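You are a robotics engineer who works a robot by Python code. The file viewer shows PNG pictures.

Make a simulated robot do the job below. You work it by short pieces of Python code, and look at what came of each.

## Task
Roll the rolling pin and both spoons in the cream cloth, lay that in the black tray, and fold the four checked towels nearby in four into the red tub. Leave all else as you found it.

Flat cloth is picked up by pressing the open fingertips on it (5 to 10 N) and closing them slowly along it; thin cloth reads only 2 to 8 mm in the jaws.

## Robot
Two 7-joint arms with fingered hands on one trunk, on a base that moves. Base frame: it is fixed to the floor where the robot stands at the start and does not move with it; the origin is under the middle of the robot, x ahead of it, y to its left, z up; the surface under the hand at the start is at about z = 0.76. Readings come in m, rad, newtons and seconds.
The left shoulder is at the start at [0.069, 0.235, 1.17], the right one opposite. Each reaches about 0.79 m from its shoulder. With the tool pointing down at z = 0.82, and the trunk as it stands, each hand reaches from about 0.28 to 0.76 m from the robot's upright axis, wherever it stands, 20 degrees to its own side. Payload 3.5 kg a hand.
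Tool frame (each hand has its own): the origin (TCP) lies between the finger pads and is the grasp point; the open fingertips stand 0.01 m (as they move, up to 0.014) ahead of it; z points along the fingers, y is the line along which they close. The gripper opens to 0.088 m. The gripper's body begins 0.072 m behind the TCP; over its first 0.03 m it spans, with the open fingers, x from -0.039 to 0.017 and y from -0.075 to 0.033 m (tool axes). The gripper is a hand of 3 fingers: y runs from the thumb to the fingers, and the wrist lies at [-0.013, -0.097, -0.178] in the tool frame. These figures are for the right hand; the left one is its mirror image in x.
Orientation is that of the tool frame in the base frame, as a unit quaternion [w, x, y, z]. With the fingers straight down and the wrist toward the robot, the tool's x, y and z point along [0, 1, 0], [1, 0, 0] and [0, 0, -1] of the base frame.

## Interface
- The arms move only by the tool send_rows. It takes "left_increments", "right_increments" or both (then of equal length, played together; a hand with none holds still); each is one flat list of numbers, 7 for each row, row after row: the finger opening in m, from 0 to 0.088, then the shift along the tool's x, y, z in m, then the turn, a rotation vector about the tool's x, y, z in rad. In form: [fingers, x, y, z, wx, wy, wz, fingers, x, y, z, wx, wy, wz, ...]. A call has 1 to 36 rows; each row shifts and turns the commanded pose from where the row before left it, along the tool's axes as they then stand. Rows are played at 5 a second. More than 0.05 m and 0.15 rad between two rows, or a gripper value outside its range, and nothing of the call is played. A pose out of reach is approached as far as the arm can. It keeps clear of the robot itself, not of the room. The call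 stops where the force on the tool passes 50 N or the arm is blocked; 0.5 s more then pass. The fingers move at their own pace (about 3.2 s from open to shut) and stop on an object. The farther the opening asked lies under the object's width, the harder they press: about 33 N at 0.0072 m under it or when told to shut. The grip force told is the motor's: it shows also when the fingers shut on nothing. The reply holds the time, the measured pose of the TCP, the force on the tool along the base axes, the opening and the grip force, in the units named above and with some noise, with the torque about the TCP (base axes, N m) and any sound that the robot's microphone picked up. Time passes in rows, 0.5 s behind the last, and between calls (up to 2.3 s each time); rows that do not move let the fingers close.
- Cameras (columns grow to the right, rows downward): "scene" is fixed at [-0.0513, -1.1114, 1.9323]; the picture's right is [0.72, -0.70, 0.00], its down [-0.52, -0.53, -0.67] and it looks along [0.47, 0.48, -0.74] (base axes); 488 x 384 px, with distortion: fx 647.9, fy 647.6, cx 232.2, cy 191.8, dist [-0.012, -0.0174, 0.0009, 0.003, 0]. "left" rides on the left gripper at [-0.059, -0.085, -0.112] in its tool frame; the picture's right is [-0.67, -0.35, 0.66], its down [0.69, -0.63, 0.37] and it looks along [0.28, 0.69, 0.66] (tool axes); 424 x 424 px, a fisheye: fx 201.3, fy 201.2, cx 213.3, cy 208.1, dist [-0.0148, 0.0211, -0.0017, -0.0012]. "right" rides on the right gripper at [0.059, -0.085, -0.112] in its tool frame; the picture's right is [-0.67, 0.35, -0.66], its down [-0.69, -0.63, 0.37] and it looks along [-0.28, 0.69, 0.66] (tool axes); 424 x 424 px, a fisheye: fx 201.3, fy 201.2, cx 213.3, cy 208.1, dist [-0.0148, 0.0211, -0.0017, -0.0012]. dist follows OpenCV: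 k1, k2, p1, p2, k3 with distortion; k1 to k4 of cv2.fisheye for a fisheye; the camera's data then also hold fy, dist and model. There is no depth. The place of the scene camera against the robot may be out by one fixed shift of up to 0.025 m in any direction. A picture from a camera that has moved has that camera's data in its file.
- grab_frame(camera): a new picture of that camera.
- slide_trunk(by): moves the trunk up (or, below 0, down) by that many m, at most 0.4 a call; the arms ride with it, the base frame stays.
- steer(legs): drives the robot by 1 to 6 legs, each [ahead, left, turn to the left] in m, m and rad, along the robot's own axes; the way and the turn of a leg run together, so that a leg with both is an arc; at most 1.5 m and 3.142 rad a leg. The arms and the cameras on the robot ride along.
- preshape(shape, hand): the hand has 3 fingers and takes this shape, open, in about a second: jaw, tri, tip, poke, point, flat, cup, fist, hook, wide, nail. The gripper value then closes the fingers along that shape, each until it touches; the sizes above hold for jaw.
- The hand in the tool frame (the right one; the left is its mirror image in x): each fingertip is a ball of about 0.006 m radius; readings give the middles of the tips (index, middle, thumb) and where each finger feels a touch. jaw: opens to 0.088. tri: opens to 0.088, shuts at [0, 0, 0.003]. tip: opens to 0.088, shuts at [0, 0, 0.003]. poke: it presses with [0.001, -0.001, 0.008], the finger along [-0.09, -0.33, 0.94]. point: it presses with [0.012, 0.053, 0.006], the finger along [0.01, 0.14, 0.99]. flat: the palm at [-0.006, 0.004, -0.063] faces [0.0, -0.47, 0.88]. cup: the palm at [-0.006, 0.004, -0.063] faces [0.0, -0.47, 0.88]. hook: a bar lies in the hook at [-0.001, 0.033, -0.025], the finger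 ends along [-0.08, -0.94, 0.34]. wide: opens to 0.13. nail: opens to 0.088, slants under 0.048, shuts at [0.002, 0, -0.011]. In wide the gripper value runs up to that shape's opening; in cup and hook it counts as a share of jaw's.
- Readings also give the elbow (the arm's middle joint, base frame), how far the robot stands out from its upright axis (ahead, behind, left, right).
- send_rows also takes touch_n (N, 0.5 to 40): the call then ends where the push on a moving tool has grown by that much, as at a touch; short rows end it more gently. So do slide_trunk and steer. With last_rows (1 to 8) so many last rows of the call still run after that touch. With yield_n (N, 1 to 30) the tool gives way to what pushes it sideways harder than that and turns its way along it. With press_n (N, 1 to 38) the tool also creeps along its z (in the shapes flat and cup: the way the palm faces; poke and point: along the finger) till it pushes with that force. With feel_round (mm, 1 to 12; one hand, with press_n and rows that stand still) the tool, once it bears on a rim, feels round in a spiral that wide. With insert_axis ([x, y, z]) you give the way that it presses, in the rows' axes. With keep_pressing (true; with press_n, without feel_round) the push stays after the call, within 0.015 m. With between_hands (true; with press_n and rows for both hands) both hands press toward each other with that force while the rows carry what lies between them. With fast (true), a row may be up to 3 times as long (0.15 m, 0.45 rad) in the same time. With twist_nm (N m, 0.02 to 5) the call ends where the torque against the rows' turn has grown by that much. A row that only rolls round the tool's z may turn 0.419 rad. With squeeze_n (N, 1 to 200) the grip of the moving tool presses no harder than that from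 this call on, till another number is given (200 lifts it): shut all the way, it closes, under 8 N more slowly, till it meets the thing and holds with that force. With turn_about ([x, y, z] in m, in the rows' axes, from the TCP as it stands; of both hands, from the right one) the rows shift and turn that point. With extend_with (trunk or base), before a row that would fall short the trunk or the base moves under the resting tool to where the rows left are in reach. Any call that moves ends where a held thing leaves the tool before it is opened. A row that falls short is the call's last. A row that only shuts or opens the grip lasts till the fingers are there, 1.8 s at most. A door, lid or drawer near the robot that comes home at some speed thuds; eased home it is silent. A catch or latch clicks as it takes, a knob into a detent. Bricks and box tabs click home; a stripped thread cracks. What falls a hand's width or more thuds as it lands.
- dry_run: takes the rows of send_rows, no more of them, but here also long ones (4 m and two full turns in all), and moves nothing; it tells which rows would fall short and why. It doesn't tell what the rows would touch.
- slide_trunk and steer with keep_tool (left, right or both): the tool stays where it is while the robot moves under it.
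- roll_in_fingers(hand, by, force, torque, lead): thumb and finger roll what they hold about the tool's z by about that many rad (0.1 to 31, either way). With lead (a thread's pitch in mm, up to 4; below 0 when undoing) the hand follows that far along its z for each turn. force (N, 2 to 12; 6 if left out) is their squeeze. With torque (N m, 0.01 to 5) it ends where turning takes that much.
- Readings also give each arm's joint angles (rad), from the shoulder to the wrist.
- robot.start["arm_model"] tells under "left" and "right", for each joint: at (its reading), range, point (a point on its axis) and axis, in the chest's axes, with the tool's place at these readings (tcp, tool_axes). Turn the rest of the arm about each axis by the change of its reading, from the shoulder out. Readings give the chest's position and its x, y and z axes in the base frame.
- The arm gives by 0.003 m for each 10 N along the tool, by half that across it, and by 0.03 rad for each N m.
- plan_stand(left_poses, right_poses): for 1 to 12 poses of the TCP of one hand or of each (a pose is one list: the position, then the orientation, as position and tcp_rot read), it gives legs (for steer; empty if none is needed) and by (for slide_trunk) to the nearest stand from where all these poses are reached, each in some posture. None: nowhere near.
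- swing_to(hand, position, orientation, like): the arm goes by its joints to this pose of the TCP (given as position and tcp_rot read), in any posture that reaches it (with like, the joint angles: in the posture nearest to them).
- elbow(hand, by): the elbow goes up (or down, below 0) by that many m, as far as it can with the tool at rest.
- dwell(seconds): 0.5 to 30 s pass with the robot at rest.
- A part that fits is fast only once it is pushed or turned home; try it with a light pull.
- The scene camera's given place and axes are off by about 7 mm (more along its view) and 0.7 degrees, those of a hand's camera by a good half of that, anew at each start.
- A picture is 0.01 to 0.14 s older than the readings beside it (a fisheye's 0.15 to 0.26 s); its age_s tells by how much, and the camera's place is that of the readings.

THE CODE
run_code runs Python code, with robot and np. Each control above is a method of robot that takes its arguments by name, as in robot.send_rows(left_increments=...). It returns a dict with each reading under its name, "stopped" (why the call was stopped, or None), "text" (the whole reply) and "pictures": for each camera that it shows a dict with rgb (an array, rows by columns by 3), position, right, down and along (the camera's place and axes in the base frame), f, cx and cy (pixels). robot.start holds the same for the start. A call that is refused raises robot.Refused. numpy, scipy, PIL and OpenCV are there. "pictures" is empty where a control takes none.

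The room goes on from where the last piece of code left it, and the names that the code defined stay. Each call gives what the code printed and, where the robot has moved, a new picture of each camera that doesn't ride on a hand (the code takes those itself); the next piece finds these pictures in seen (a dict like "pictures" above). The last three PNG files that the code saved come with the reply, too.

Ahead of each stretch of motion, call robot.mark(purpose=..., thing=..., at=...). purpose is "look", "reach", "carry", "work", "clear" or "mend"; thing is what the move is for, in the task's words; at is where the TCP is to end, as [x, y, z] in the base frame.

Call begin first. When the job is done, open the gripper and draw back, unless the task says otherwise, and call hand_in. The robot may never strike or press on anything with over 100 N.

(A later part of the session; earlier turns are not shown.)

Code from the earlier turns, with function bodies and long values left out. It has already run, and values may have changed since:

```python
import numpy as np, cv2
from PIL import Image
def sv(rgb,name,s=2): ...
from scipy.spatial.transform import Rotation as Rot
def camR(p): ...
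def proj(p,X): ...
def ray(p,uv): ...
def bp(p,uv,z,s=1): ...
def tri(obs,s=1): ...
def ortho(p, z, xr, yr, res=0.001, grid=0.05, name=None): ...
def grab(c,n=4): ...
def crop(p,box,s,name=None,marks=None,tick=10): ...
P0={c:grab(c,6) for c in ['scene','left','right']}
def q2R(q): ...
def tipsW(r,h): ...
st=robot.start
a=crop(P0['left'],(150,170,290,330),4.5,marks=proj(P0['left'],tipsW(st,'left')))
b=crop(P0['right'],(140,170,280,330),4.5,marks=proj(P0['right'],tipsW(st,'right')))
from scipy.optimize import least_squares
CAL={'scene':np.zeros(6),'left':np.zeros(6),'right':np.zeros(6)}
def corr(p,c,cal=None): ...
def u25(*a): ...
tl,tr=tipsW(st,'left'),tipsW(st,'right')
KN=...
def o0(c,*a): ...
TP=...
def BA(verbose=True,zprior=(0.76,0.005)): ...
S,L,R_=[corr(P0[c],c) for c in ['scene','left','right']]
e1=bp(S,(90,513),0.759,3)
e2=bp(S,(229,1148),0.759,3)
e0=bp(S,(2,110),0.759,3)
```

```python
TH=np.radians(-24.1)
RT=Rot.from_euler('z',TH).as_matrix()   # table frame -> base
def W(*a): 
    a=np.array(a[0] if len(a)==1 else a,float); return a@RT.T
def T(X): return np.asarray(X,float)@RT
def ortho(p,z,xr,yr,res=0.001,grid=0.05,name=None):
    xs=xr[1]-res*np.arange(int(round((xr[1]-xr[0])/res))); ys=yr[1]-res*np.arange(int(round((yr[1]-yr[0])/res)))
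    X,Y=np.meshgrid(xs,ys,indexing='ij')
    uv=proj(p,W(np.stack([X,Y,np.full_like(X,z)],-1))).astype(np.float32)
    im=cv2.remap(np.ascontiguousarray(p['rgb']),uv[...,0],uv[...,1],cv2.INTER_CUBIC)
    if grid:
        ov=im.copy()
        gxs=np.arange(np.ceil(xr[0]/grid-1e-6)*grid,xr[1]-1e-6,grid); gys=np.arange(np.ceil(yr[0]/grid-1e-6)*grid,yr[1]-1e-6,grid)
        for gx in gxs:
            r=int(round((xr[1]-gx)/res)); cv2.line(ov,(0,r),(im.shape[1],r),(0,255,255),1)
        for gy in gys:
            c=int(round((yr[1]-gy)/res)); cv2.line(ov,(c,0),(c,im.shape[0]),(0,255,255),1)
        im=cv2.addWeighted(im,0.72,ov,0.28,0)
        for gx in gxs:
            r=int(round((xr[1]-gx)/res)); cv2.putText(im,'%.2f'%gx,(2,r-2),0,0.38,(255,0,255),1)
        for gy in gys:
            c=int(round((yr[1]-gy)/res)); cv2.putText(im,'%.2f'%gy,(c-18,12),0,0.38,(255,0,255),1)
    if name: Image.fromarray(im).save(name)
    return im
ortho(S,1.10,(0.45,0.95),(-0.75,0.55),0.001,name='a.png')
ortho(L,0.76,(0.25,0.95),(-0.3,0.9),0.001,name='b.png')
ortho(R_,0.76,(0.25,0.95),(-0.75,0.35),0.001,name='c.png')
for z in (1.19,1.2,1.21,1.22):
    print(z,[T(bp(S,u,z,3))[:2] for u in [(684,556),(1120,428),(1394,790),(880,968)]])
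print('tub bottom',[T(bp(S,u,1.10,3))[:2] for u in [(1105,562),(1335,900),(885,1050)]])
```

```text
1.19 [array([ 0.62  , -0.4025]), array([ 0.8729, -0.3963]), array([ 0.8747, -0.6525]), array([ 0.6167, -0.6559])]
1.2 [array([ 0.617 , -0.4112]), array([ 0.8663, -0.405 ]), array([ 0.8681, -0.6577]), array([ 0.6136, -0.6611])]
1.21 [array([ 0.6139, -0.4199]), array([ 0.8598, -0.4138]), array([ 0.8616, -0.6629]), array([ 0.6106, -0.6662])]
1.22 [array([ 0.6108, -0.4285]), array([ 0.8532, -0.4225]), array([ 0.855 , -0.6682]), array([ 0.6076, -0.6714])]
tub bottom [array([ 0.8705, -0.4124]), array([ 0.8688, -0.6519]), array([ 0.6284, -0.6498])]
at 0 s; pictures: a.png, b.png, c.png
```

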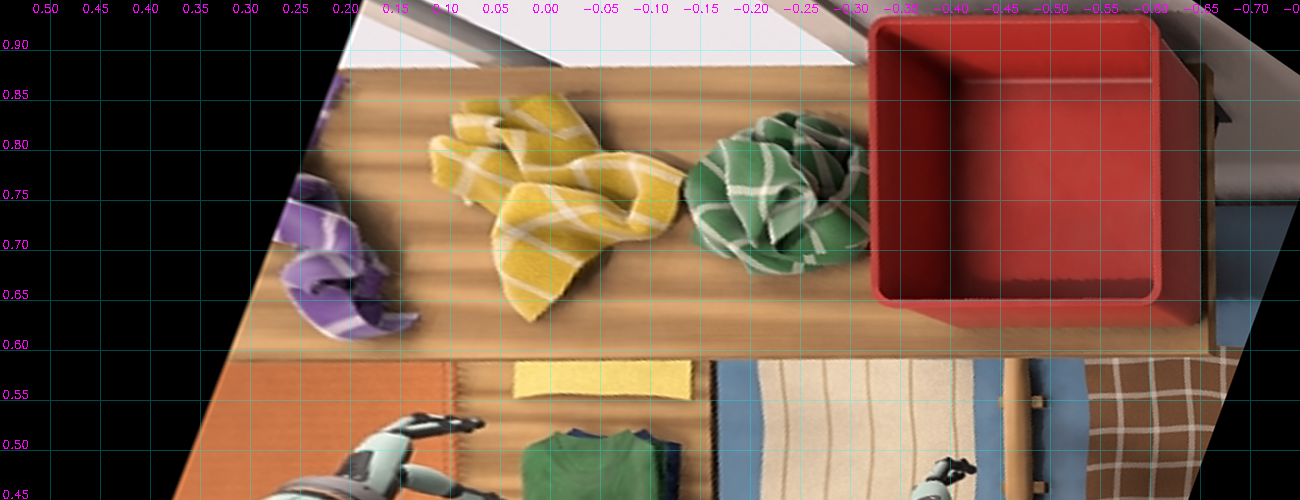

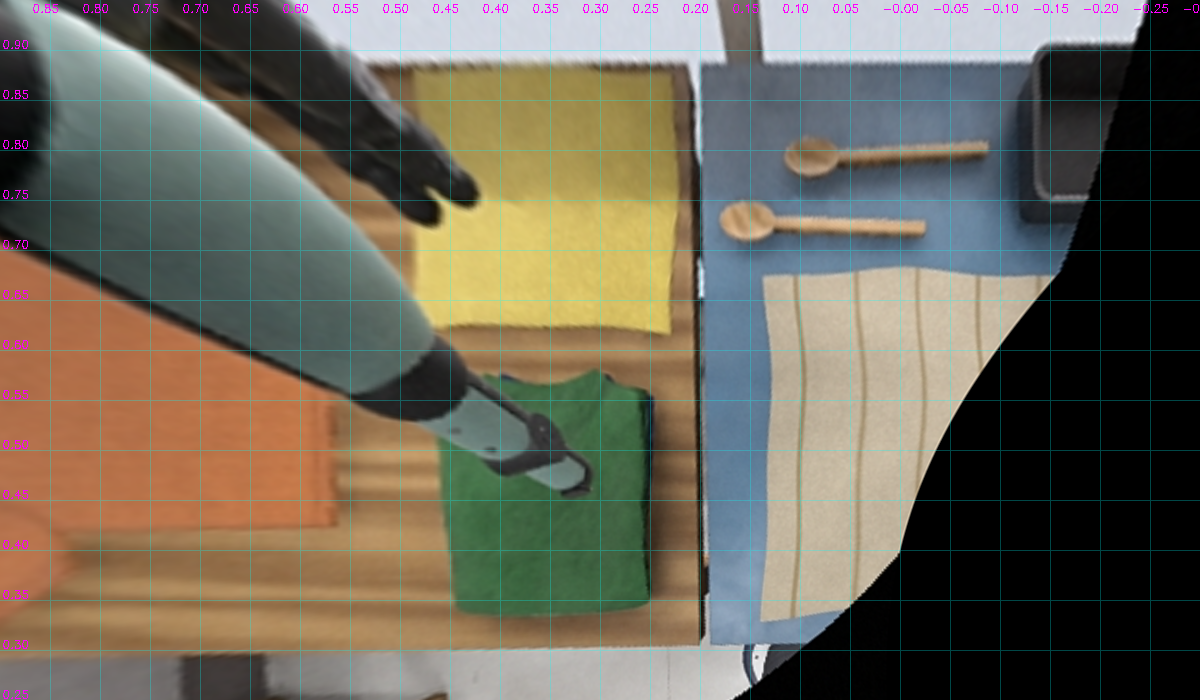

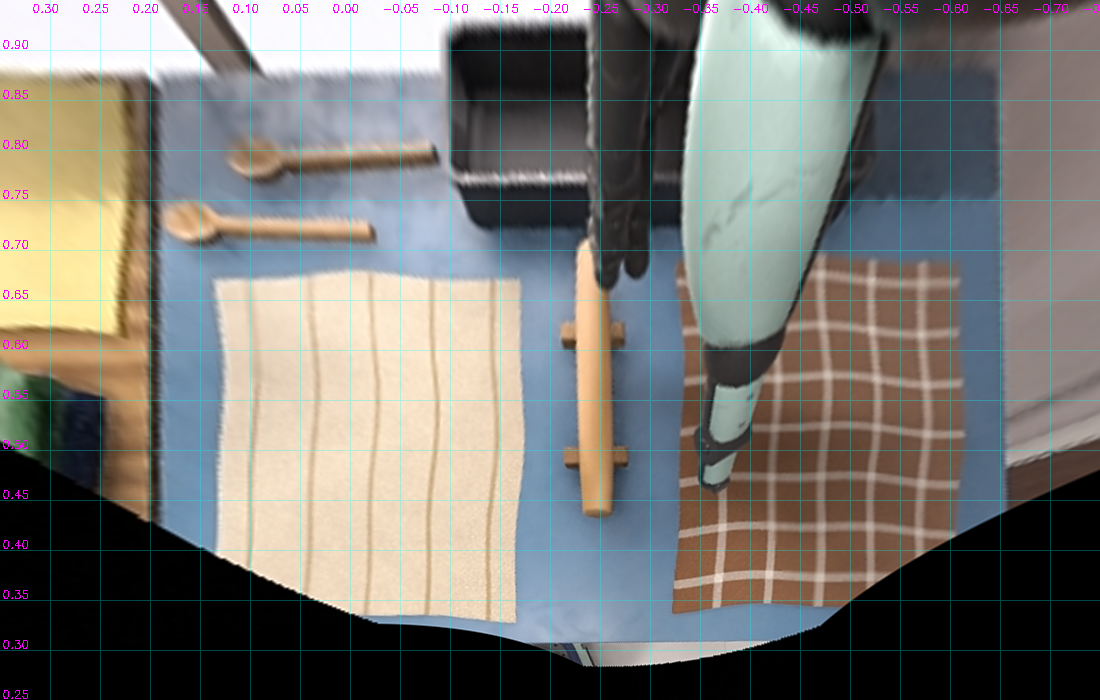

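```python
for z in (0.1,0.2,0.3):
    print(z,[bp(S,u,z,3)[:2] for u in [(92,935),(195,1045),(205,1100),(165,1148)]], [bp(L,u,z,2.5)[:2] for u in [(845,940),(860,985)]])
a=crop(P0['left'],(300,340,400,424),7); b=crop(P0['right'],(0,200,100,284+0),7)
b=crop(P0['right'],(0,230,100,314),7)
Image.fromarray(np.hstack([a,b])).save('a.png')
AM=robot.start['arm_model']
def fk(h,q,chest=None):
    m=AM[h]; M=np.eye(4); pts=[]; axs=[]
    for i in range(7):
        p=np.array(m['point'][i]); ax=np.array(m['axis'][i]); ax=ax/np.linalg.norm(ax)
        pts.append(M[:3,:3]@p+M[:3,3]); axs.append(M[:3,:3]@ax)
        Ri=Rot.from_rotvec(ax*(q[i]-m['at'][i])).as_matrix(); Mi=np.eye(4); Mi[:3,:3]=Ri; Mi[:3,3]=p-Ri@p
        M=M@Mi
    tcp=M[:3,:3]@np.array(m['tcp'])+M[:3,3]; Rt=M[:3,:3]@np.array(m['tool_axes']).T
    pts=np.array(pts); axs=np.array(axs)
    if chest is not None:
        cp,cR=chest; tcp=cp+cR@tcp; Rt=cR@Rt; pts=cp+pts@cR.T; axs=axs@cR.T
    return tcp,Rt,pts,axs
def chestof(r): return np.array(r['chest position']),np.array(r['chest axes']).T
for h in ['left','right']:
    tcp,Rt,pts,axs=fk(h,st[h+'_joint angles'],chestof(st)); print(tcp,st[h+'_position']); print(Rt); print(pts); print((pts-tcp)@Rt); print(axs@Rt)
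    print([np.degrees(np.arccos(axs[i]@axs[i+1])) for i in range(6)])
    print('scene px',proj(S,pts))
print(robot.dry_run.__doc__, robot.plan_stand.__doc__)
```

```text
0.1 [array([0.2462, 0.1549]), array([ 0.2506, -0.0335]), array([ 0.2222, -0.0923]), array([ 0.1632, -0.1075])] [array([0.1547, 0.2142]), array([0.0511, 0.2316])]
0.2 [array([0.2293, 0.0856]), array([ 0.2335, -0.0925]), array([ 0.2067, -0.148 ]), array([ 0.151 , -0.1624])] [array([0.1828, 0.1843]), array([0.0894, 0.2   ])]
0.3 [array([0.2125, 0.0163]), array([ 0.2164, -0.1514]), array([ 0.1912, -0.2037]), array([ 0.1387, -0.2173])] [array([0.2109, 0.1544]), array([0.1277, 0.1684])]
[ 0.5278 -0.0247  1.0048] [0.53, -0.0262, 1.0025]
[[ 0.0054  1.      0.0042]
 [ 1.     -0.0054  0.0035]
 [ 0.0036  0.0041 -1.    ]]
[[ 0.0478  0.173   1.1566]
 [ 0.0692  0.2354  1.17  ]
 [ 0.1559  0.2502  1.1491]
 [ 0.3646  0.2575  1.1079]
 [ 0.4048  0.1726  1.1277]
 [ 0.4303 -0.0122  1.1823]
 [ 0.4636 -0.0122  1.1386]]
[[ 0.1957 -0.4805 -0.153 ]
 [ 0.2582 -0.4593 -0.1662]
 [ 0.2734 -0.3728 -0.1448]
 [ 0.2817 -0.1644 -0.1028]
 [ 0.1971 -0.1236 -0.1226]
 [ 0.0126 -0.0969 -0.1778]
 [ 0.0126 -0.0638 -0.1339]]
[[-0.9566 -0.0332  0.2896]
 [-0.2872  0.2764 -0.9172]
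 [-0.1676 -0.9573 -0.236 ]
 [-0.3057 -0.1771  0.9356]
 [ 0.9489 -0.1378  0.284 ]
 [ 0.3713 -0.9258  0.0714]
 [ 0.     -0.6019 -0.7987]]
[np.float64(90.00246458186827), np.float64(89.99967529393867), np.float64(90.00110932301764), np.float64(89.99887344159758), np.float64(59.986510946742506), np.float64(59.98773182754764)]
scene px [[-190.1644   75.6175]
 [-194.0591   51.5038]
 [-149.9393   38.9289]
 [ -53.3448   14.4905]
 [ -21.2031   14.5691]
 [  28.3404   22.0671]
 [  46.8877   33.676 ]]
[ 0.2915 -0.4459  0.9132] [0.2936, -0.4471, 0.9107]
[[-0.0012  1.      0.001 ]
 [ 1.      0.0011 -0.0033]
 [-0.0034  0.001  -1.    ]]
[[ 0.0478 -0.173   1.1566]
 [ 0.0334 -0.2382  1.1654]
 [-0.0089 -0.3179  1.1599]
 [-0.0826 -0.5164  1.1394]
 [ 0.0112 -0.5161  1.1195]
 [ 0.1945 -0.4581  1.0909]
 [ 0.2277 -0.4582  1.0471]]
[[ 0.2724 -0.2432 -0.2445]
 [ 0.2071 -0.2577 -0.2531]
 [ 0.1275 -0.3    -0.2474]
 [-0.0708 -0.374  -0.2263]
 [-0.0706 -0.2802 -0.2063]
 [-0.0127 -0.0969 -0.1778]
 [-0.0127 -0.0637 -0.1339]]
[[-0.9564  0.0365 -0.29  ]
 [ 0.2262 -0.5357 -0.8136]
 [-0.8811 -0.4687  0.0636]
 [-0.1791  0.2059 -0.9621]
 [ 0.2982  0.9432  0.1464]
 [-0.6766  0.7327  0.0742]
 [-0.      0.6018  0.7987]]
[np.float64(89.99538390864112), np.float64(89.99901559289266), np.float64(89.99795007502235), np.float64(90.00175770773784), np.float64(59.9902213941314), np.float64(59.98530357323288)]
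scene px [[-113.2223  167.2975]
 [-106.2686  189.0002]
 [-108.1666  234.0937]
 [ -88.7933  358.5378]
 [ -21.7472  322.931 ]
 [  66.2504  239.9506]
 [  87.5997  244.9943]]
None None
at 0 s; pictures: a.png
```

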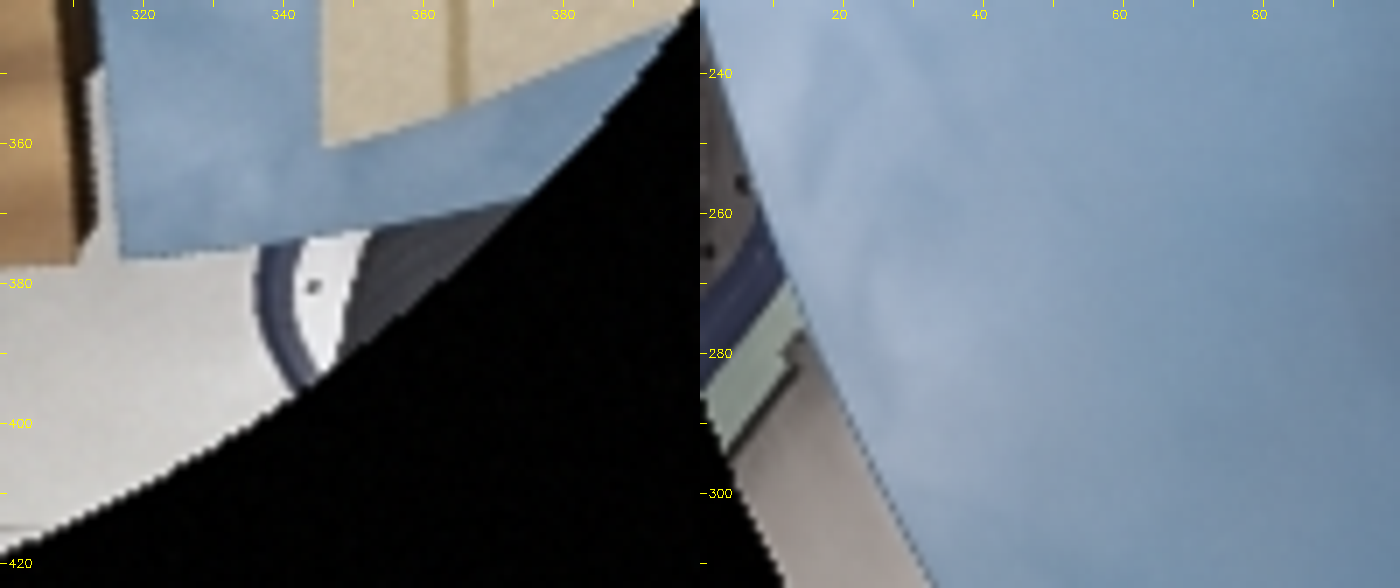

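```python
R0=np.array([[0,1,0],[1,0,0],[0,0,-1]],float).T
def ori(yaw=0,pitch=0,roll=0):
    # table-frame tool orientation; pitch>0 tilts the fingers forward; roll>0 tilts the fingers to the left
    return Rot.from_euler('z',yaw,degrees=True).as_matrix()@Rot.from_euler('y',-pitch,degrees=True).as_matrix()@Rot.from_euler('x',roll,degrees=True).as_matrix()@R0
def R2q(Rm):
    q=Rot.from_matrix(Rm).as_quat(); return [float(q[3]),float(q[0]),float(q[1]),float(q[2])]
def pose7(p,Rm): return [float(v) for v in W(p)]+R2q(RT@Rm)
def ps(l=None,r=None):
    kw={}
    if l: kw['left_poses']=[pose7(*x) for x in l]
    if r: kw['right_poses']=[pose7(*x) for x in r]
    o=robot.plan_stand(**kw); return o['text'] if isinstance(o,dict) and 'text' in o else o
print(ps(l=[((0.797,0.04,0.765),ori())]))
print(ps(l=[((0.797,0.04,0.765),ori(0,15))]))
print(ps(l=[((0.797,0.04,0.765),ori()),((0.34,0.08,0.765),ori())],r=[((0.34,-0.11,0.765),ori()),((0.55,-0.245,0.78),ori(90)),((0.79,-0.3,0.79),ori())]))
print(ps(r=[((0.74,-0.53,1.12),ori())]))
print(ps(r=[((0.74,-0.53,1.12),ori(0,30)),((0.74,-0.53,1.32),ori(0,30))]))
def ik(h,p,Rm,q0,chest,w=0.02):
    lo,hi=np.array(AM[h]['range']).T
    def f(q):
        t,Rt,_,_=fk(h,q,chest); return np.r_[(t-p)*10,Rot.from_matrix(Rt@Rm.T).as_rotvec()*2,w*(q-q0)]
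    s=least_squares(f,np.clip(q0,lo+.06,hi-.06),bounds=(lo+.05,hi-.05)); r=f(s.x)
    return s.x,np.linalg.norm(r[:3])/10,np.linalg.norm(r[3:6])/2
o=robot.dry_run(left_increments=[0.05,0,0,0.1,0,0,0]); print(o)
```

```text
legs: [[0.075, -0.15, 0.0], [0.0, 0.0, -0.524]]
by: -0.1
legs: [[0.075, -0.075, 0.0], [0.0, 0.0, -0.262]]
by: -0.2
legs: None
by: None
legs: [[0.075, -0.225, 0.0]]
by: -0.1
legs: [[0.0, -0.15, 0.0]]
by: 0.1
{'stopped': None, 'text': 'every row is in reach\nleft fingertips at the last pose, as now bent (base frame): [[0.578, -0.03, 0.902], [0.579, -0.016, 0.901], [0.479, -0.025, 0.903]]', 'every row is in reach': '', 'left fingertips at the last pose, as now bent (base frame)': [[0.578, -0.03, 0.902], [0.579, -0.016, 0.901], [0.479, -0.025, 0.903]], 'pictures': {}}
at 0 s; pictures: scene
```

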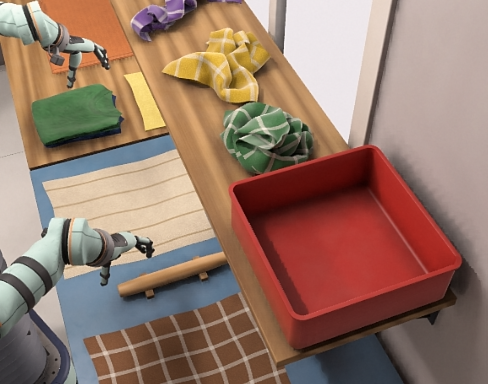

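```python
from scipy.spatial.transform import Slerp
from scipy.interpolate import PchipInterpolator
ST={'r':robot.start}
def upd(r):
    if 'left_position' in r: ST['r']=r
    return r
def pose(h,r=None):
    r=r or ST['r']; return T(r[h+'_position']), RT.T@q2R(r[h+'_tcp_rot'])
def ypr(Rm):
    e=Rot.from_matrix(Rm@R0.T).as_euler('ZYX',degrees=True); return np.array([e[0],-e[1],e[2]])
def basepose(r=None):
    r=r or ST['r']; x,y,hd=r['robot x, y, heading']; return np.r_[T([x,y,0])[:2],np.degrees(hd-TH)]
def show(r=None,hands=('left','right')):
    r=r or ST['r']
    print('t=%.1f'%r['clock'],'stopped:',r['stopped'],'base',np.round(basepose(r),3),'chest',np.round(T(r['chest position']),3),'trunk',r['trunk travel left (down, up)'])
    for h in hands:
        p,Rm=pose(h,r); print(' ',h,np.round(p,4),'ypr',np.round(ypr(Rm),1),'gap',r[h+'_finger_gap'],'gF',r[h+'_grip_force'],'F',np.round(T(r[h+'_ft_force']),1),'elb',np.round(T(r[h+'_elbow']),3),'q',np.round(r[h+'_joint angles'],2))
    known=('clock','left_position','left_tcp','left_ft','left_finger_gap','left_grip','left_shape','left_fingertips','left_joint','left_elbow','right_position','right_tcp','right_ft','right_finger_gap','right_grip','right_shape','right_fingertips','right_joint','right_elbow','trunk travel','robot x','stands out','chest ')
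    for ln in r['text'].split('\n'):
        if ln.strip() and not ln.startswith(known): print('  >',ln)
def mark(purpose,thing,at): robot.mark(purpose=purpose,thing=thing,at=[float(v) for v in W(at)])
def legto(a,b,deg=0):
    x,y,hd=ST['r']['robot x, y, heading']; d=W(a,b,0)[:2]-[x,y]; c,s=np.cos(hd),np.sin(hd); d=np.array([c*d[0]+s*d[1],-s*d[0]+c*d[1]])
    th=np.radians(deg)+TH-hd
    if abs(th)>1e-3:
        V=np.array([[np.sin(th),-(1-np.cos(th))],[1-np.cos(th),np.sin(th)]])/th; d=np.linalg.solve(V,d)
    return [float(d[0]),float(d[1]),float(th)]
def G(c,n=3): return corr(grab(c,n),c)
mark('reach','spoon',(0.724,0.09,0.765))
leg=legto(0.06,-0.06); print(leg)
r=upd(robot.steer(legs=[leg],keep_tool='both')); show()
```

```text
[0.047541205239272535, -0.07325912960695802, -0.42062434973063345]
t=4.0 stopped: None base [ 0.063 -0.062  0.265] chest [ 0.071 -0.062  1.161] trunk [-0.237, 0.217]
  left [0.4918 0.1943 1.0029] ypr [23.8  0.1  0.2] gap 0.0875 gF 0.0 F [ 0.2 -0.4 -0.3] elb [0.288 0.43  1.153] q [ 1.07  1.32 -0.78  2.39  1.7  -2.15  2.36]
  right [ 0.4502 -0.287   0.9115] ypr [24.3 -0.2 -0.1] gap 0.0877 gF 0.0 F [1.3 0.6 0.6] elb [ 0.209 -0.579  1.078] q [ 0.45  1.3  -0.49  2.43  1.24 -1.36  1.13]
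at 4 s; pictures: scene
```

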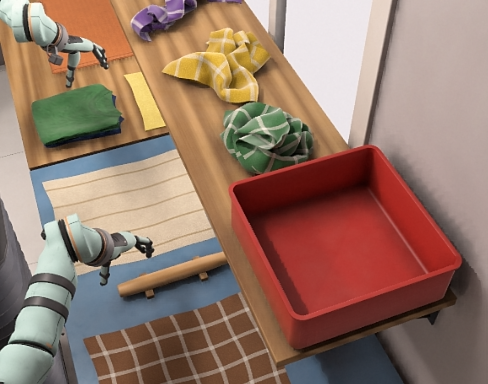

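```python
from scipy.interpolate import CubicHermiteSpline
GR={'left':0.088,'right':0.088}
def plan(spec,v=0.03,w=0.095,start=None,minrows=1):
    # spec: {hand:[(pos,R,grip[,rows]),...]} in table frame; waypoints of both hands are passed at the same time
    hs=list(spec); n=len(spec[hs[0]]); K={}
    for h in hs:
        p,Rm=(start or {}).get(h) or pose(h); K[h]=[(np.array(p),Rm,GR[h])]
        for wp in spec[h]:
            pp,RR,gg=K[h][-1]
            K[h].append((pp if wp[0] is None else np.array(wp[0],float), RR if wp[1] is None else wp[1], gg if len(wp)<3 or wp[2] is None else wp[2]))
    dur=[]
    for i in range(n):
        d=minrows
        for h in hs:
            a,b=K[h][i],K[h][i+1]
            d=max(d,np.linalg.norm(b[0]-a[0])/v,Rot.from_matrix(a[1].T@b[1]).magnitude()/w)
            if len(spec[h][i])>3: d=max(d,spec[h][i][3])
        dur.append(d)
    for it in range(30):
        t=np.r_[0,np.cumsum(dur)]; N=int(np.ceil(t[-1]-1e-6)); t=t*N/t[-1]; out={}; ok=True
        for h in hs:
            Pm=np.array([k[0] for k in K[h]]); 
            E=np.array([ypr(k[1]) for k in K[h]]); E=np.degrees(np.unwrap(np.radians(E),axis=0))
            Y=np.c_[Pm,E]; dY=PchipInterpolator(t,Y).derivative()(t); dY[0]*=0.3; dY[-1]*=0.2
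            Ys=CubicHermiteSpline(t,Y,dY)(np.arange(N+1)); g=np.interp(np.arange(N+1),t,[k[2] for k in K[h]])
            Rs=[ori(*e) for e in Ys[:,3:]]; rows=[]
            for k in range(N):
                d=Rs[k].T@(Ys[k+1,:3]-Ys[k,:3]); rv=Rot.from_matrix(Rs[k].T@Rs[k+1]).as_rotvec()
                if np.linalg.norm(d)>0.0495 or np.linalg.norm(rv)>0.148: ok=False
                rows.append([g[k+1],*d,*rv])
            out[h]=dict(rows=np.array(rows),P=Ys[:,:3],R=Rs)
        if ok: return out
        dur=[d*1.06 for d in dur]
    raise Exception('no plan')
BOX={'shelf':((0.592,-0.66,1.078),(0.9,1.0,1.10)),'table':((0.307,-0.655,0.70),(0.885,1.2,0.759)),'wall':((0.89,-2,0),(1.0,2,2)),
 'tubN':((0.612,-0.66,1.1),(0.626,-0.40,1.197)),'tubF':((0.86,-0.66,1.1),(0.875,-0.40,1.197)),'tubL':((0.612,-0.414,1.1),(0.875,-0.40,1.197)),'tubR':((0.612,-0.66,1.1),(0.875,-0.646,1.197)),
 'shirts':((0.335,0.245,0.76),(0.58,0.46,0.81))}
def boxd(X,bx): return np.linalg.norm(np.maximum(0,np.maximum(np.array(bx[0])-X,X-np.array(bx[1]))),axis=-1)
def spheres(h,q,chest):
    tcp,Rt,pts,axs=fk(h,q,chest); m=1 if h=='right' else -1; out=[]
    def seg(a,b,r,nm,n=5): out.extend([(a+(b-a)*s,r,nm) for s in np.linspace(0,1,n)])
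    seg(pts[1],pts[3],0.055,'upper'); seg(pts[3],pts[5],0.048,'fore',7); seg(pts[5],pts[6],0.052,'wrist',2)
    seg(pts[6],tcp+Rt@[0,0.012,-0.085],0.024,'hand',3); out.append((tcp+Rt@[0.059*m,-0.085,-0.112],0.022,'cam'))
    seg(tcp+Rt@[0,0.02,-0.085],tcp+Rt@[0,0.045,-0.035],0.014,'finger',3)
    return [(T(c),r,nm) for c,r,nm in out]
def check(pl,chest=None,q0=None):
    chest=chest or chestof(ST['r'])
    for h,d in pl.items():
        q=np.array((q0 or {}).get(h,ST['r'][h+'_joint angles'])); best={}; worst=0
        idx=list(range(0,len(d['P']),3))+[len(d['P'])-1]
        for k in idx:
            q,ep,er=ik(h,W(d['P'][k]),RT@d['R'][k],q,chest); worst=max(worst,ep)
            for c,r,nm in spheres(h,q,chest):
                for bn,bx in BOX.items():
                    dd=boxd(c,bx)-r
                    if dd<best.get(bn,(9,))[0]: best[bn]=(round(float(dd),3),nm,k)
        print(h,'rows',len(d['rows']),'ikerr %.4f'%worst,'q',np.round(q,2),{k:v for k,v in best.items() if v[0]<0.05})
def dry(pl):
    kw={}
    for h,d in pl.items():
        rows=d['rows']
        if len(rows)>36:
            idx=np.unique(np.linspace(0,len(rows),37).round().astype(int)); rr=[]
            for a,b in zip(idx[:-1],idx[1:]): rr.append([rows[b-1][0],*(d['R'][a].T@(d['P'][b]-d['P'][a])),*Rot.from_matrix(d['R'][a].T@d['R'][b]).as_rotvec()])
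            rows=np.array(rr)
        kw[h+'_increments']=[float(x) for x in rows.ravel()]
    t=robot.dry_run(**kw)['text']; t='\n'.join(l for l in t.split('\n') if 'fingertips at the last' not in l); return t
def run(pl,quiet=False,force=False,**kw):
    if not force:
        t=dry(pl)
        if 'every row is in reach' not in t: print('NOT RUN:',t); raise Exception('out of reach')
    N=len(next(iter(pl.values()))['rows']); nch=int(np.ceil(N/36)); cuts=np.linspace(0,N,nch+1).round().astype(int)
    for a,b in zip(cuts[:-1],cuts[1:]):
        r=upd(robot.send_rows(**{h+'_increments':[float(x) for x in d['rows'][a:b].ravel()] for h,d in pl.items()},**kw))
        for h,d in pl.items(): GR[h]=float(d['rows'][b-1][0])
        if r['stopped']: break
    if not quiet or r['stopped']: show(r,hands=list(pl))
    return r
def rows(left=None,right=None,quiet=False,**kw):
    d={h:np.array(x,float).reshape(-1,7) for h,x in (('left',left),('right',right)) if x is not None}
    r=upd(robot.send_rows(**{h+'_increments':[float(v) for v in x.ravel()] for h,x in d.items()},**kw))
    for h,x in d.items(): GR[h]=float(x[-1,0])
    if not quiet: show(r,hands=list(d))
    return r
def still(g,n=1): return [[g,0,0,0,0,0,0]]*n
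r=upd(robot.slide_trunk(by=-0.11,keep_tool='right')); show()
L=G('left'); R_=G('right')
sv(L['rgb'],'a.png',2.2); sv(R_['rgb'],'b.png',2.2)
for tgt in [(0.724,0.09,0.765),(0.797,0.03,0.765)]:
    pl=plan({'left':[((0.66,0.11,0.85),ori(),0.035),(tgt,ori(),0.035)]}); print(dry(pl)); check(pl)
```

```text
t=5.3 stopped: None base [ 0.063 -0.062  0.265] chest [ 0.083 -0.062  1.126] trunk [-0.203, 0.251]
  left [0.4915 0.1942 0.9692] ypr [23.8  0.2  0.2] gap 0.0875 gF 0.0 F [ 0.1  0.6 -0.1] elb [0.294 0.434 1.122] q [ 1.1   1.36 -0.77  2.43  1.73 -2.16  2.4 ]
  right [ 0.4497 -0.2868  0.9124] ypr [24.3 -0.1 -0.1] gap 0.0877 gF 0.1 F [2.4 0.4 1.4] elb [ 0.222 -0.587  1.075] q [ 0.52  1.4  -0.41  2.51  1.37 -1.39  1.19]
  > right hand out of reach, approached as far as the arm can: row 1
every row is in reach
left rows 12 ikerr 0.0000 q [ 1.13  0.57 -0.99  1.12  0.93 -1.14  1.19] {'shelf': (0.017, 'wrist', 6), 'table': (0.027, 'finger', 12)}
left hand would fall short: row 14 (row 14: the arm is stretched; short by 0.015 m and 0.0 rad; the last pose is in reach with the trunk moved by -0.1 m; with extend_with the robot looks for a place from which the rows are in reach)
left rows 14 ikerr 0.0106 q [ 1.43  0.12 -1.07  0.2   1.12 -0.75  0.73] {'shelf': (0.018, 'wrist', 9), 'table': (0.032, 'finger', 14), 'wall': (0.045, 'finger', 14)}
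at 5 s; pictures: scene, a.png, b.png
```

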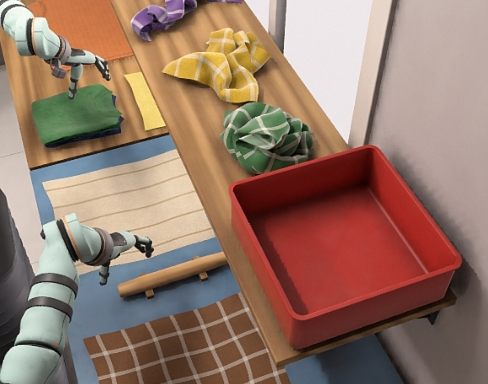

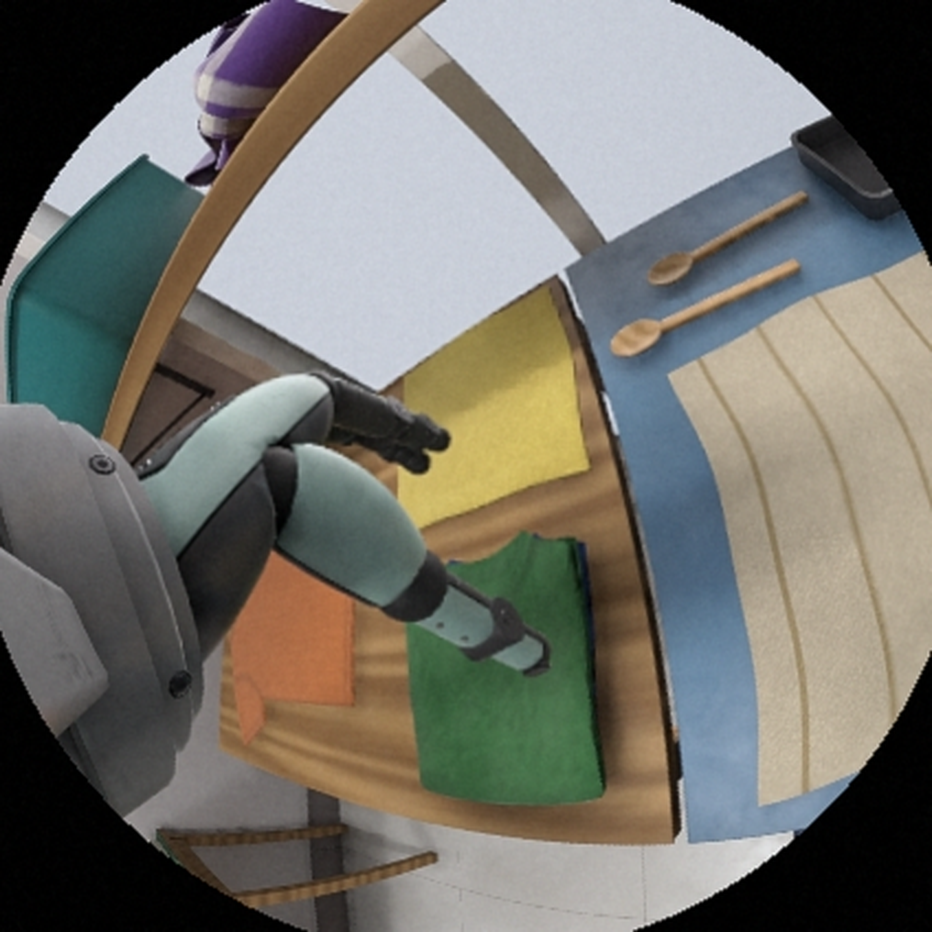

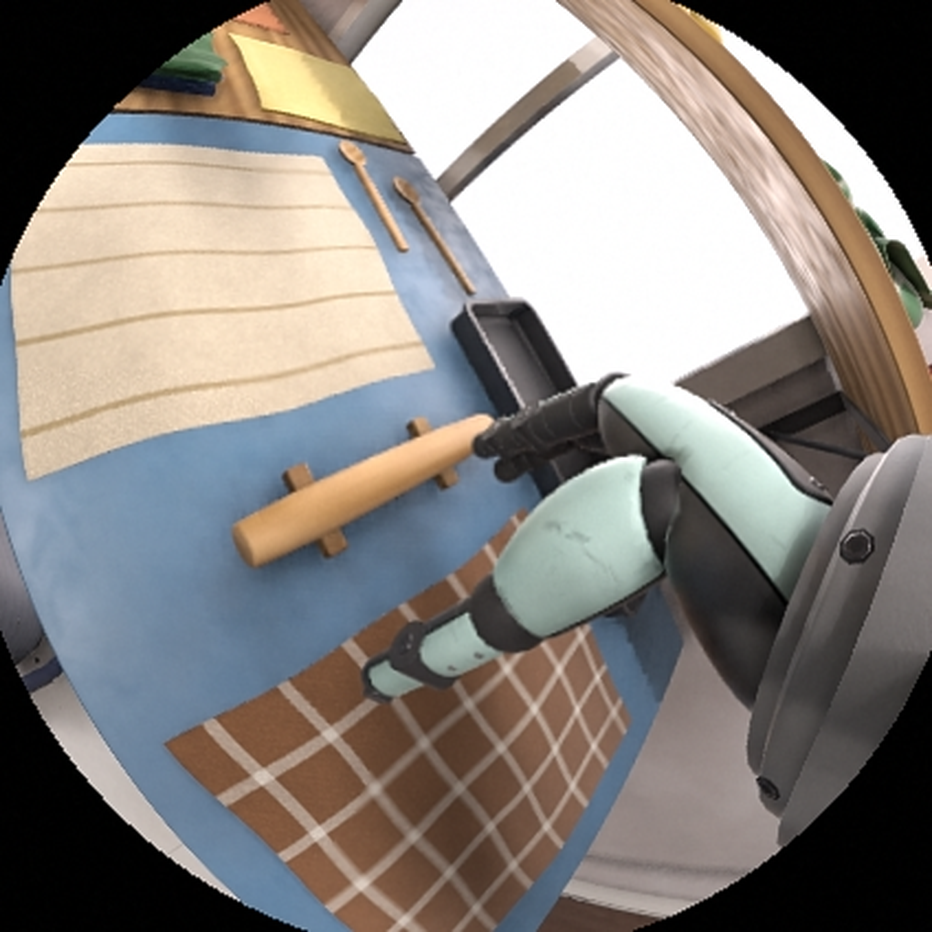

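```python
pl=plan({'left':[((0.56,0.14,0.835),ori(12),0.06),((0.715,0.09,0.80),ori(),0.035)],
         'right':[((0.48,-0.265,0.845),ori(55),0.075),((0.545,-0.245,0.825),ori(90),0.06)]},v=0.028)
print(dry(pl)); check(pl)
```

```text
every row is in reach
left rows 13 ikerr 0.0000 q [ 1.17  0.65 -1.02  1.26  1.01 -1.24  1.28] {'shelf': (0.047, 'wrist', 12)}
right rows 13 ikerr 0.0037 q [ 0.66  0.61 -0.22  1.64  1.96 -1.99 -0.34] {'shelf': (0.031, 'wrist', 13)}
at 5 s; pictures: scene
```

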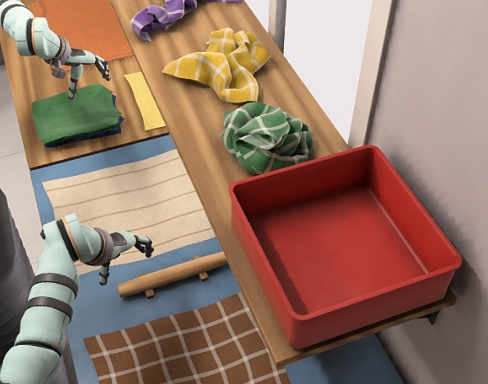

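```python
mark('reach','spoon',(0.715,0.09,0.80))
run(pl)
L=G('left'); R_=G('right'); LOG=[('left',L),('right',R_)]
sv(L['rgb'],'a.png',2.2); sv(R_['rgb'],'b.png',2.2)
a=ortho(L,0.766,(0.62,0.90),(-0.15,0.22),0.0005,grid=0.02); Image.fromarray(a).save('c.png')
```

```text
t=8.9 stopped: None base [ 0.063 -0.062  0.265] chest [ 0.085 -0.063  1.126] trunk [-0.203, 0.251]
  left [0.7151 0.0906 0.7999] ypr [ 0. -0.  0.] gap 0.0348 gF 0.0 F [-0.9  1.1  0.2] elb [0.391 0.284 1.003] q [ 1.13  0.64 -0.95  1.29  0.99 -1.28  1.26]
  right [ 0.5452 -0.2455  0.8243] ypr [90.1 -0.   0. ] gap 0.061 gF 0.0 F [ 0.8 -1.1 -1.8] elb [ 0.319 -0.508  1.001] q [ 0.84  0.97 -0.69  1.67  2.07 -1.44 -0.53]
  > left joints allow a turn about the tool's z of: [1.396, -1.396]
  > right joints allow a turn about the tool's z of: [2.269, -3.665]
at 9 s; pictures: scene, a.png, b.png, c.png
```

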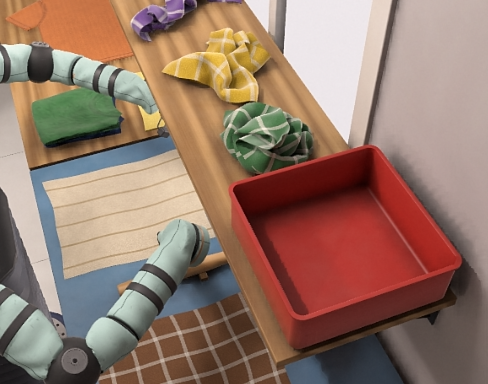

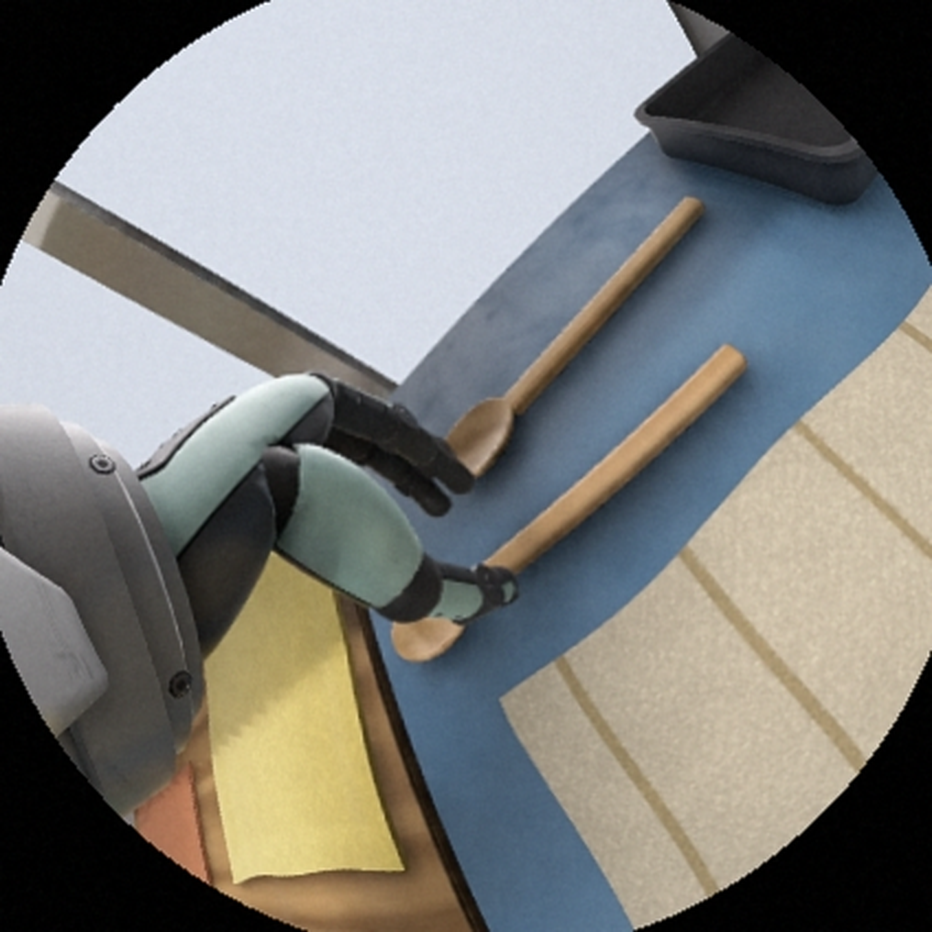

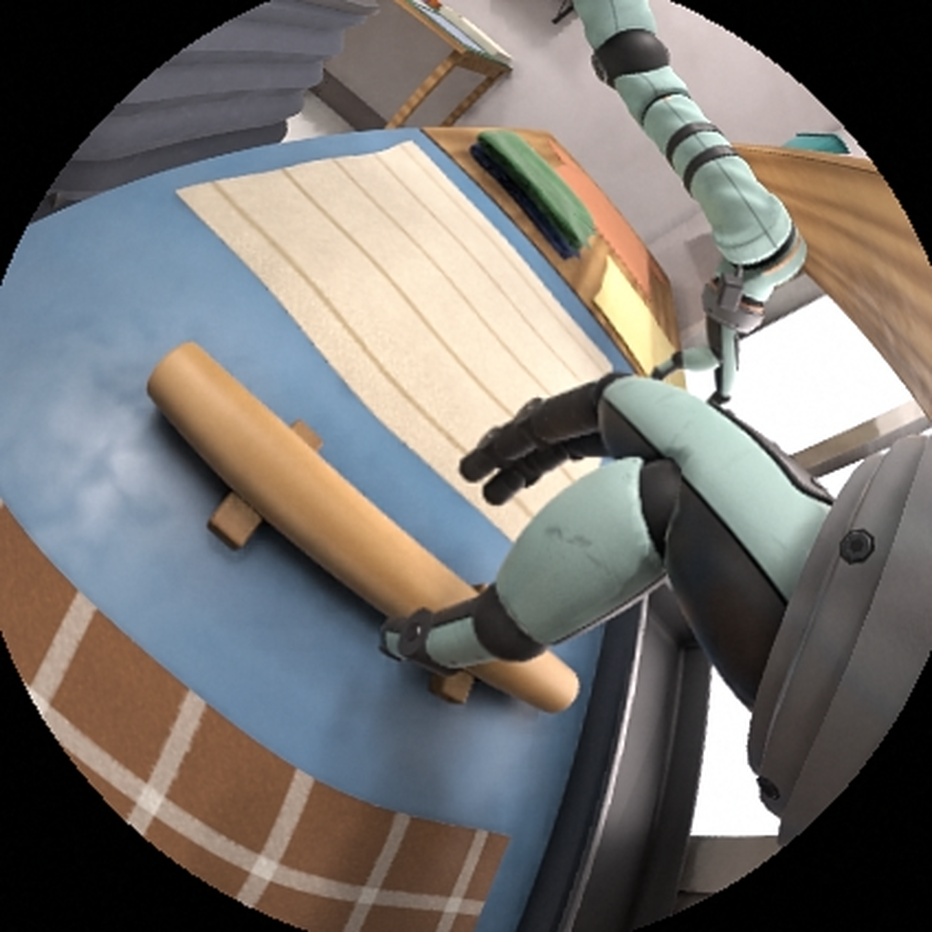

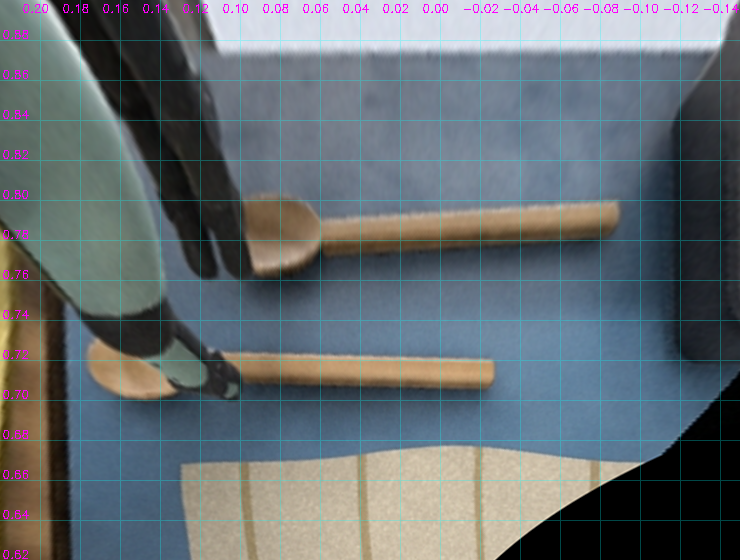

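```python
mark('reach','spoon',(0.718,0.088,0.76))
r=upd(robot.preshape(shape='nail',hand='left')); show(hands=['left']); print(r['left_fingertips'], r['left_finger_gap'])
GR['left']=r['left_finger_gap']
```

```text
t=9.8 stopped: None base [ 0.063 -0.062  0.265] chest [ 0.085 -0.063  1.126] trunk [-0.203, 0.251]
  left [0.715  0.0906 0.7999] ypr [ 0. -0.  0.] gap 0.0834 gF 0.0 F [-0.9  1.1  0.1] elb [0.391 0.284 1.003] q [ 1.13  0.64 -0.95  1.29  0.99 -1.28  1.26]
[[0.0, 0.05, 0.0021], [0.008, -0.0035, -0.0356], [0.0001, -0.05, 0.0007]] 0.0834
at 10 s; pictures: scene
```

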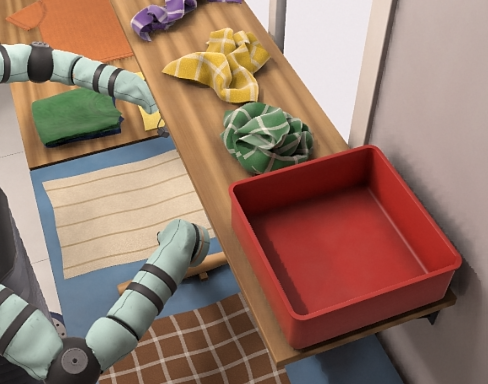

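```python
pl=plan({'left':[((0.718,0.088,0.772),ori(-1.7),0.024,10)]}); pl['left']['rows'][:,0]=0.024
r=run(pl); print(r['left_fingertips'], T(tipsW(r,'left')))
L=G('left'); crop(L,(130,120,350,320),4.5,'a.png',marks=np.r_[proj(L,tipsW(r,'left')),proj(L,W(np.c_[T(tipsW(r,'left'))[[0,2],:2],[0.763,0.763]]))])
ortho(L,0.763,(0.66,0.84),(-0.1,0.2),0.0004,grid=0.02,name='b.png');
```

```text
t=12.0 stopped: None base [ 0.063 -0.062  0.265] chest [ 0.085 -0.063  1.126] trunk [-0.203, 0.251]
  left [0.7178 0.0886 0.7729] ypr [-1.6 -0.2  0.1] gap 0.0243 gF 0.0 F [0.2 0.4 3.2] elb [0.39  0.274 0.993] q [ 1.11  0.6  -0.96  1.21  0.95 -1.19  1.19]
  > left joints allow a turn about the tool's z of: [1.222, -1.222]
[[-0.0019, 0.0178, -0.0114], [0.0078, -0.0029, -0.039], [-0.0018, -0.0193, -0.012]] [[0.7356 0.0862 0.7842]
 [0.7152 0.0964 0.8119]
 [0.6985 0.0873 0.785 ]]
at 12 s; pictures: scene, a.png, b.png
```

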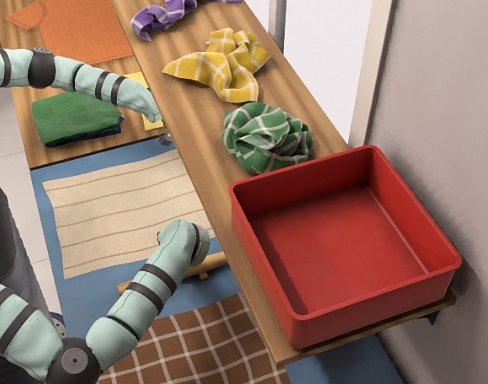

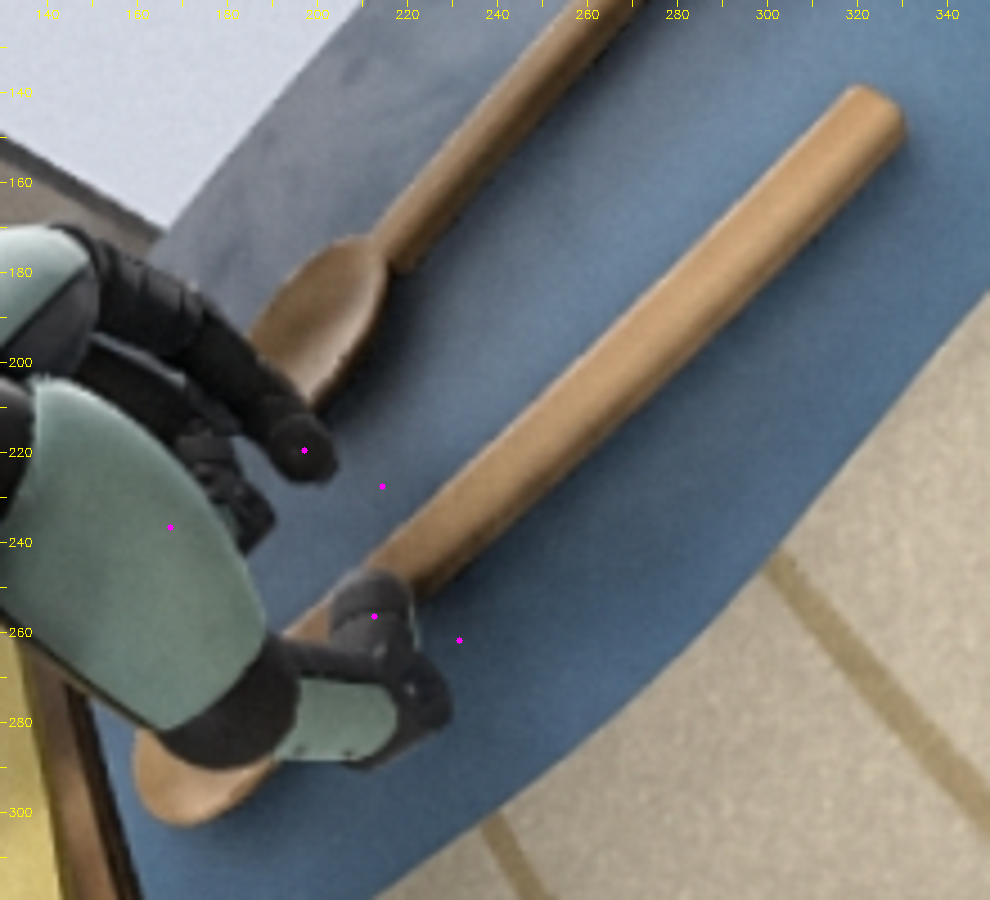

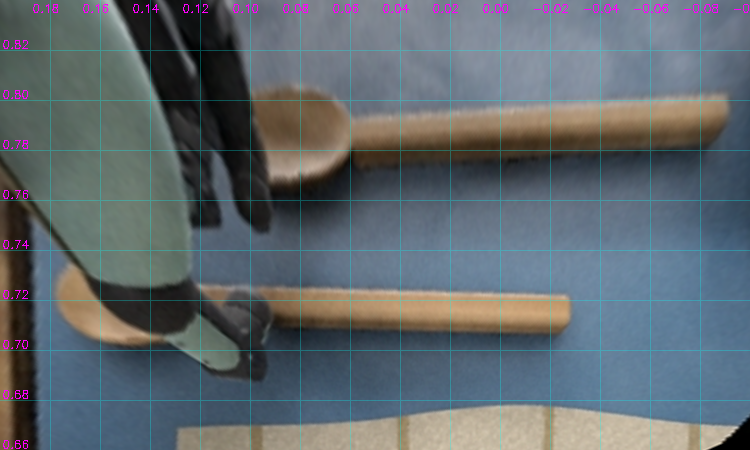

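```python
rows(left=[[0.024,0,0,0.008,0,0,0],[0.024,0,0,0.005,0,0,0]],quiet=True)
r=rows(left=still(0.024,5),press_n=3); print(T(tipsW(r,'left')))
r=rows(left=still(0.0,3),press_n=3,squeeze_n=5); print(T(tipsW(r,'left')))
```

```text
t=14.0 stopped: None base [ 0.063 -0.062  0.265] chest [ 0.085 -0.063  1.126] trunk [-0.203, 0.251]
  left [0.7176 0.0878 0.7588] ypr [-1.6 -0.2  0.1] gap 0.0246 gF 0.0 F [-0.4  0.2  2.1] elb [0.389 0.27  0.987] q [ 1.1   0.58 -0.97  1.18  0.92 -1.15  1.18]
  > left_mean force: [-0.34, 0.25, 2.1]
  > right_mean force: [0.38, -1.36, -1.79]
  > left joints allow a turn about the tool's z of: [1.222, -1.222]
[[0.7354 0.0853 0.7701]
 [0.7151 0.0956 0.7978]
 [0.6983 0.0865 0.7709]]
t=15.7 stopped: None base [ 0.063 -0.062  0.265] chest [ 0.084 -0.063  1.126] trunk [-0.203, 0.251]
  left [0.7172 0.0879 0.7588] ypr [-1.6 -0.2  0.1] gap 0.0067 gF 4.6 F [-0.2  0.1  3.1] elb [0.389 0.27  0.987] q [ 1.1   0.58 -0.97  1.18  0.92 -1.15  1.18]
  > left_mean force: [-0.17, 0.24, 2.81]
  > left_touch: [[-0.001, 0.0044, -0.0082], -, [-0.0025, -0.0086, -0.0093]]
  > right_mean force: [0.35, -1.35, -1.8]
  > left joints allow a turn about the tool's z of: [1.222, -1.222]
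[[0.7241 0.0843 0.769 ]
 [0.7143 0.095  0.804 ]
 [0.7049 0.0868 0.7706]]
at 16 s; pictures: scene
```

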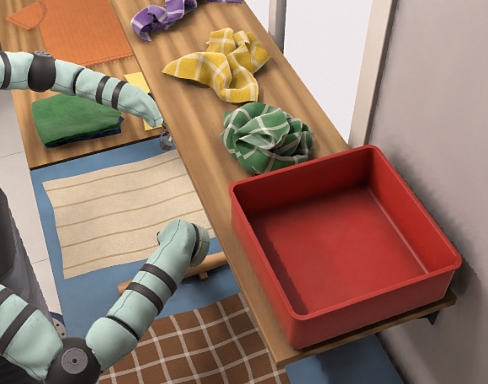

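```python
L=G('left'); crop(L,(130,120,350,320),4.5,'a.png',marks=proj(L,tipsW(r,'left')))
ortho(L,0.763,(0.66,0.84),(-0.1,0.2),0.0004,grid=0.02,name='b.png');
```

```text
at 16 s; pictures: a.png, b.png
```

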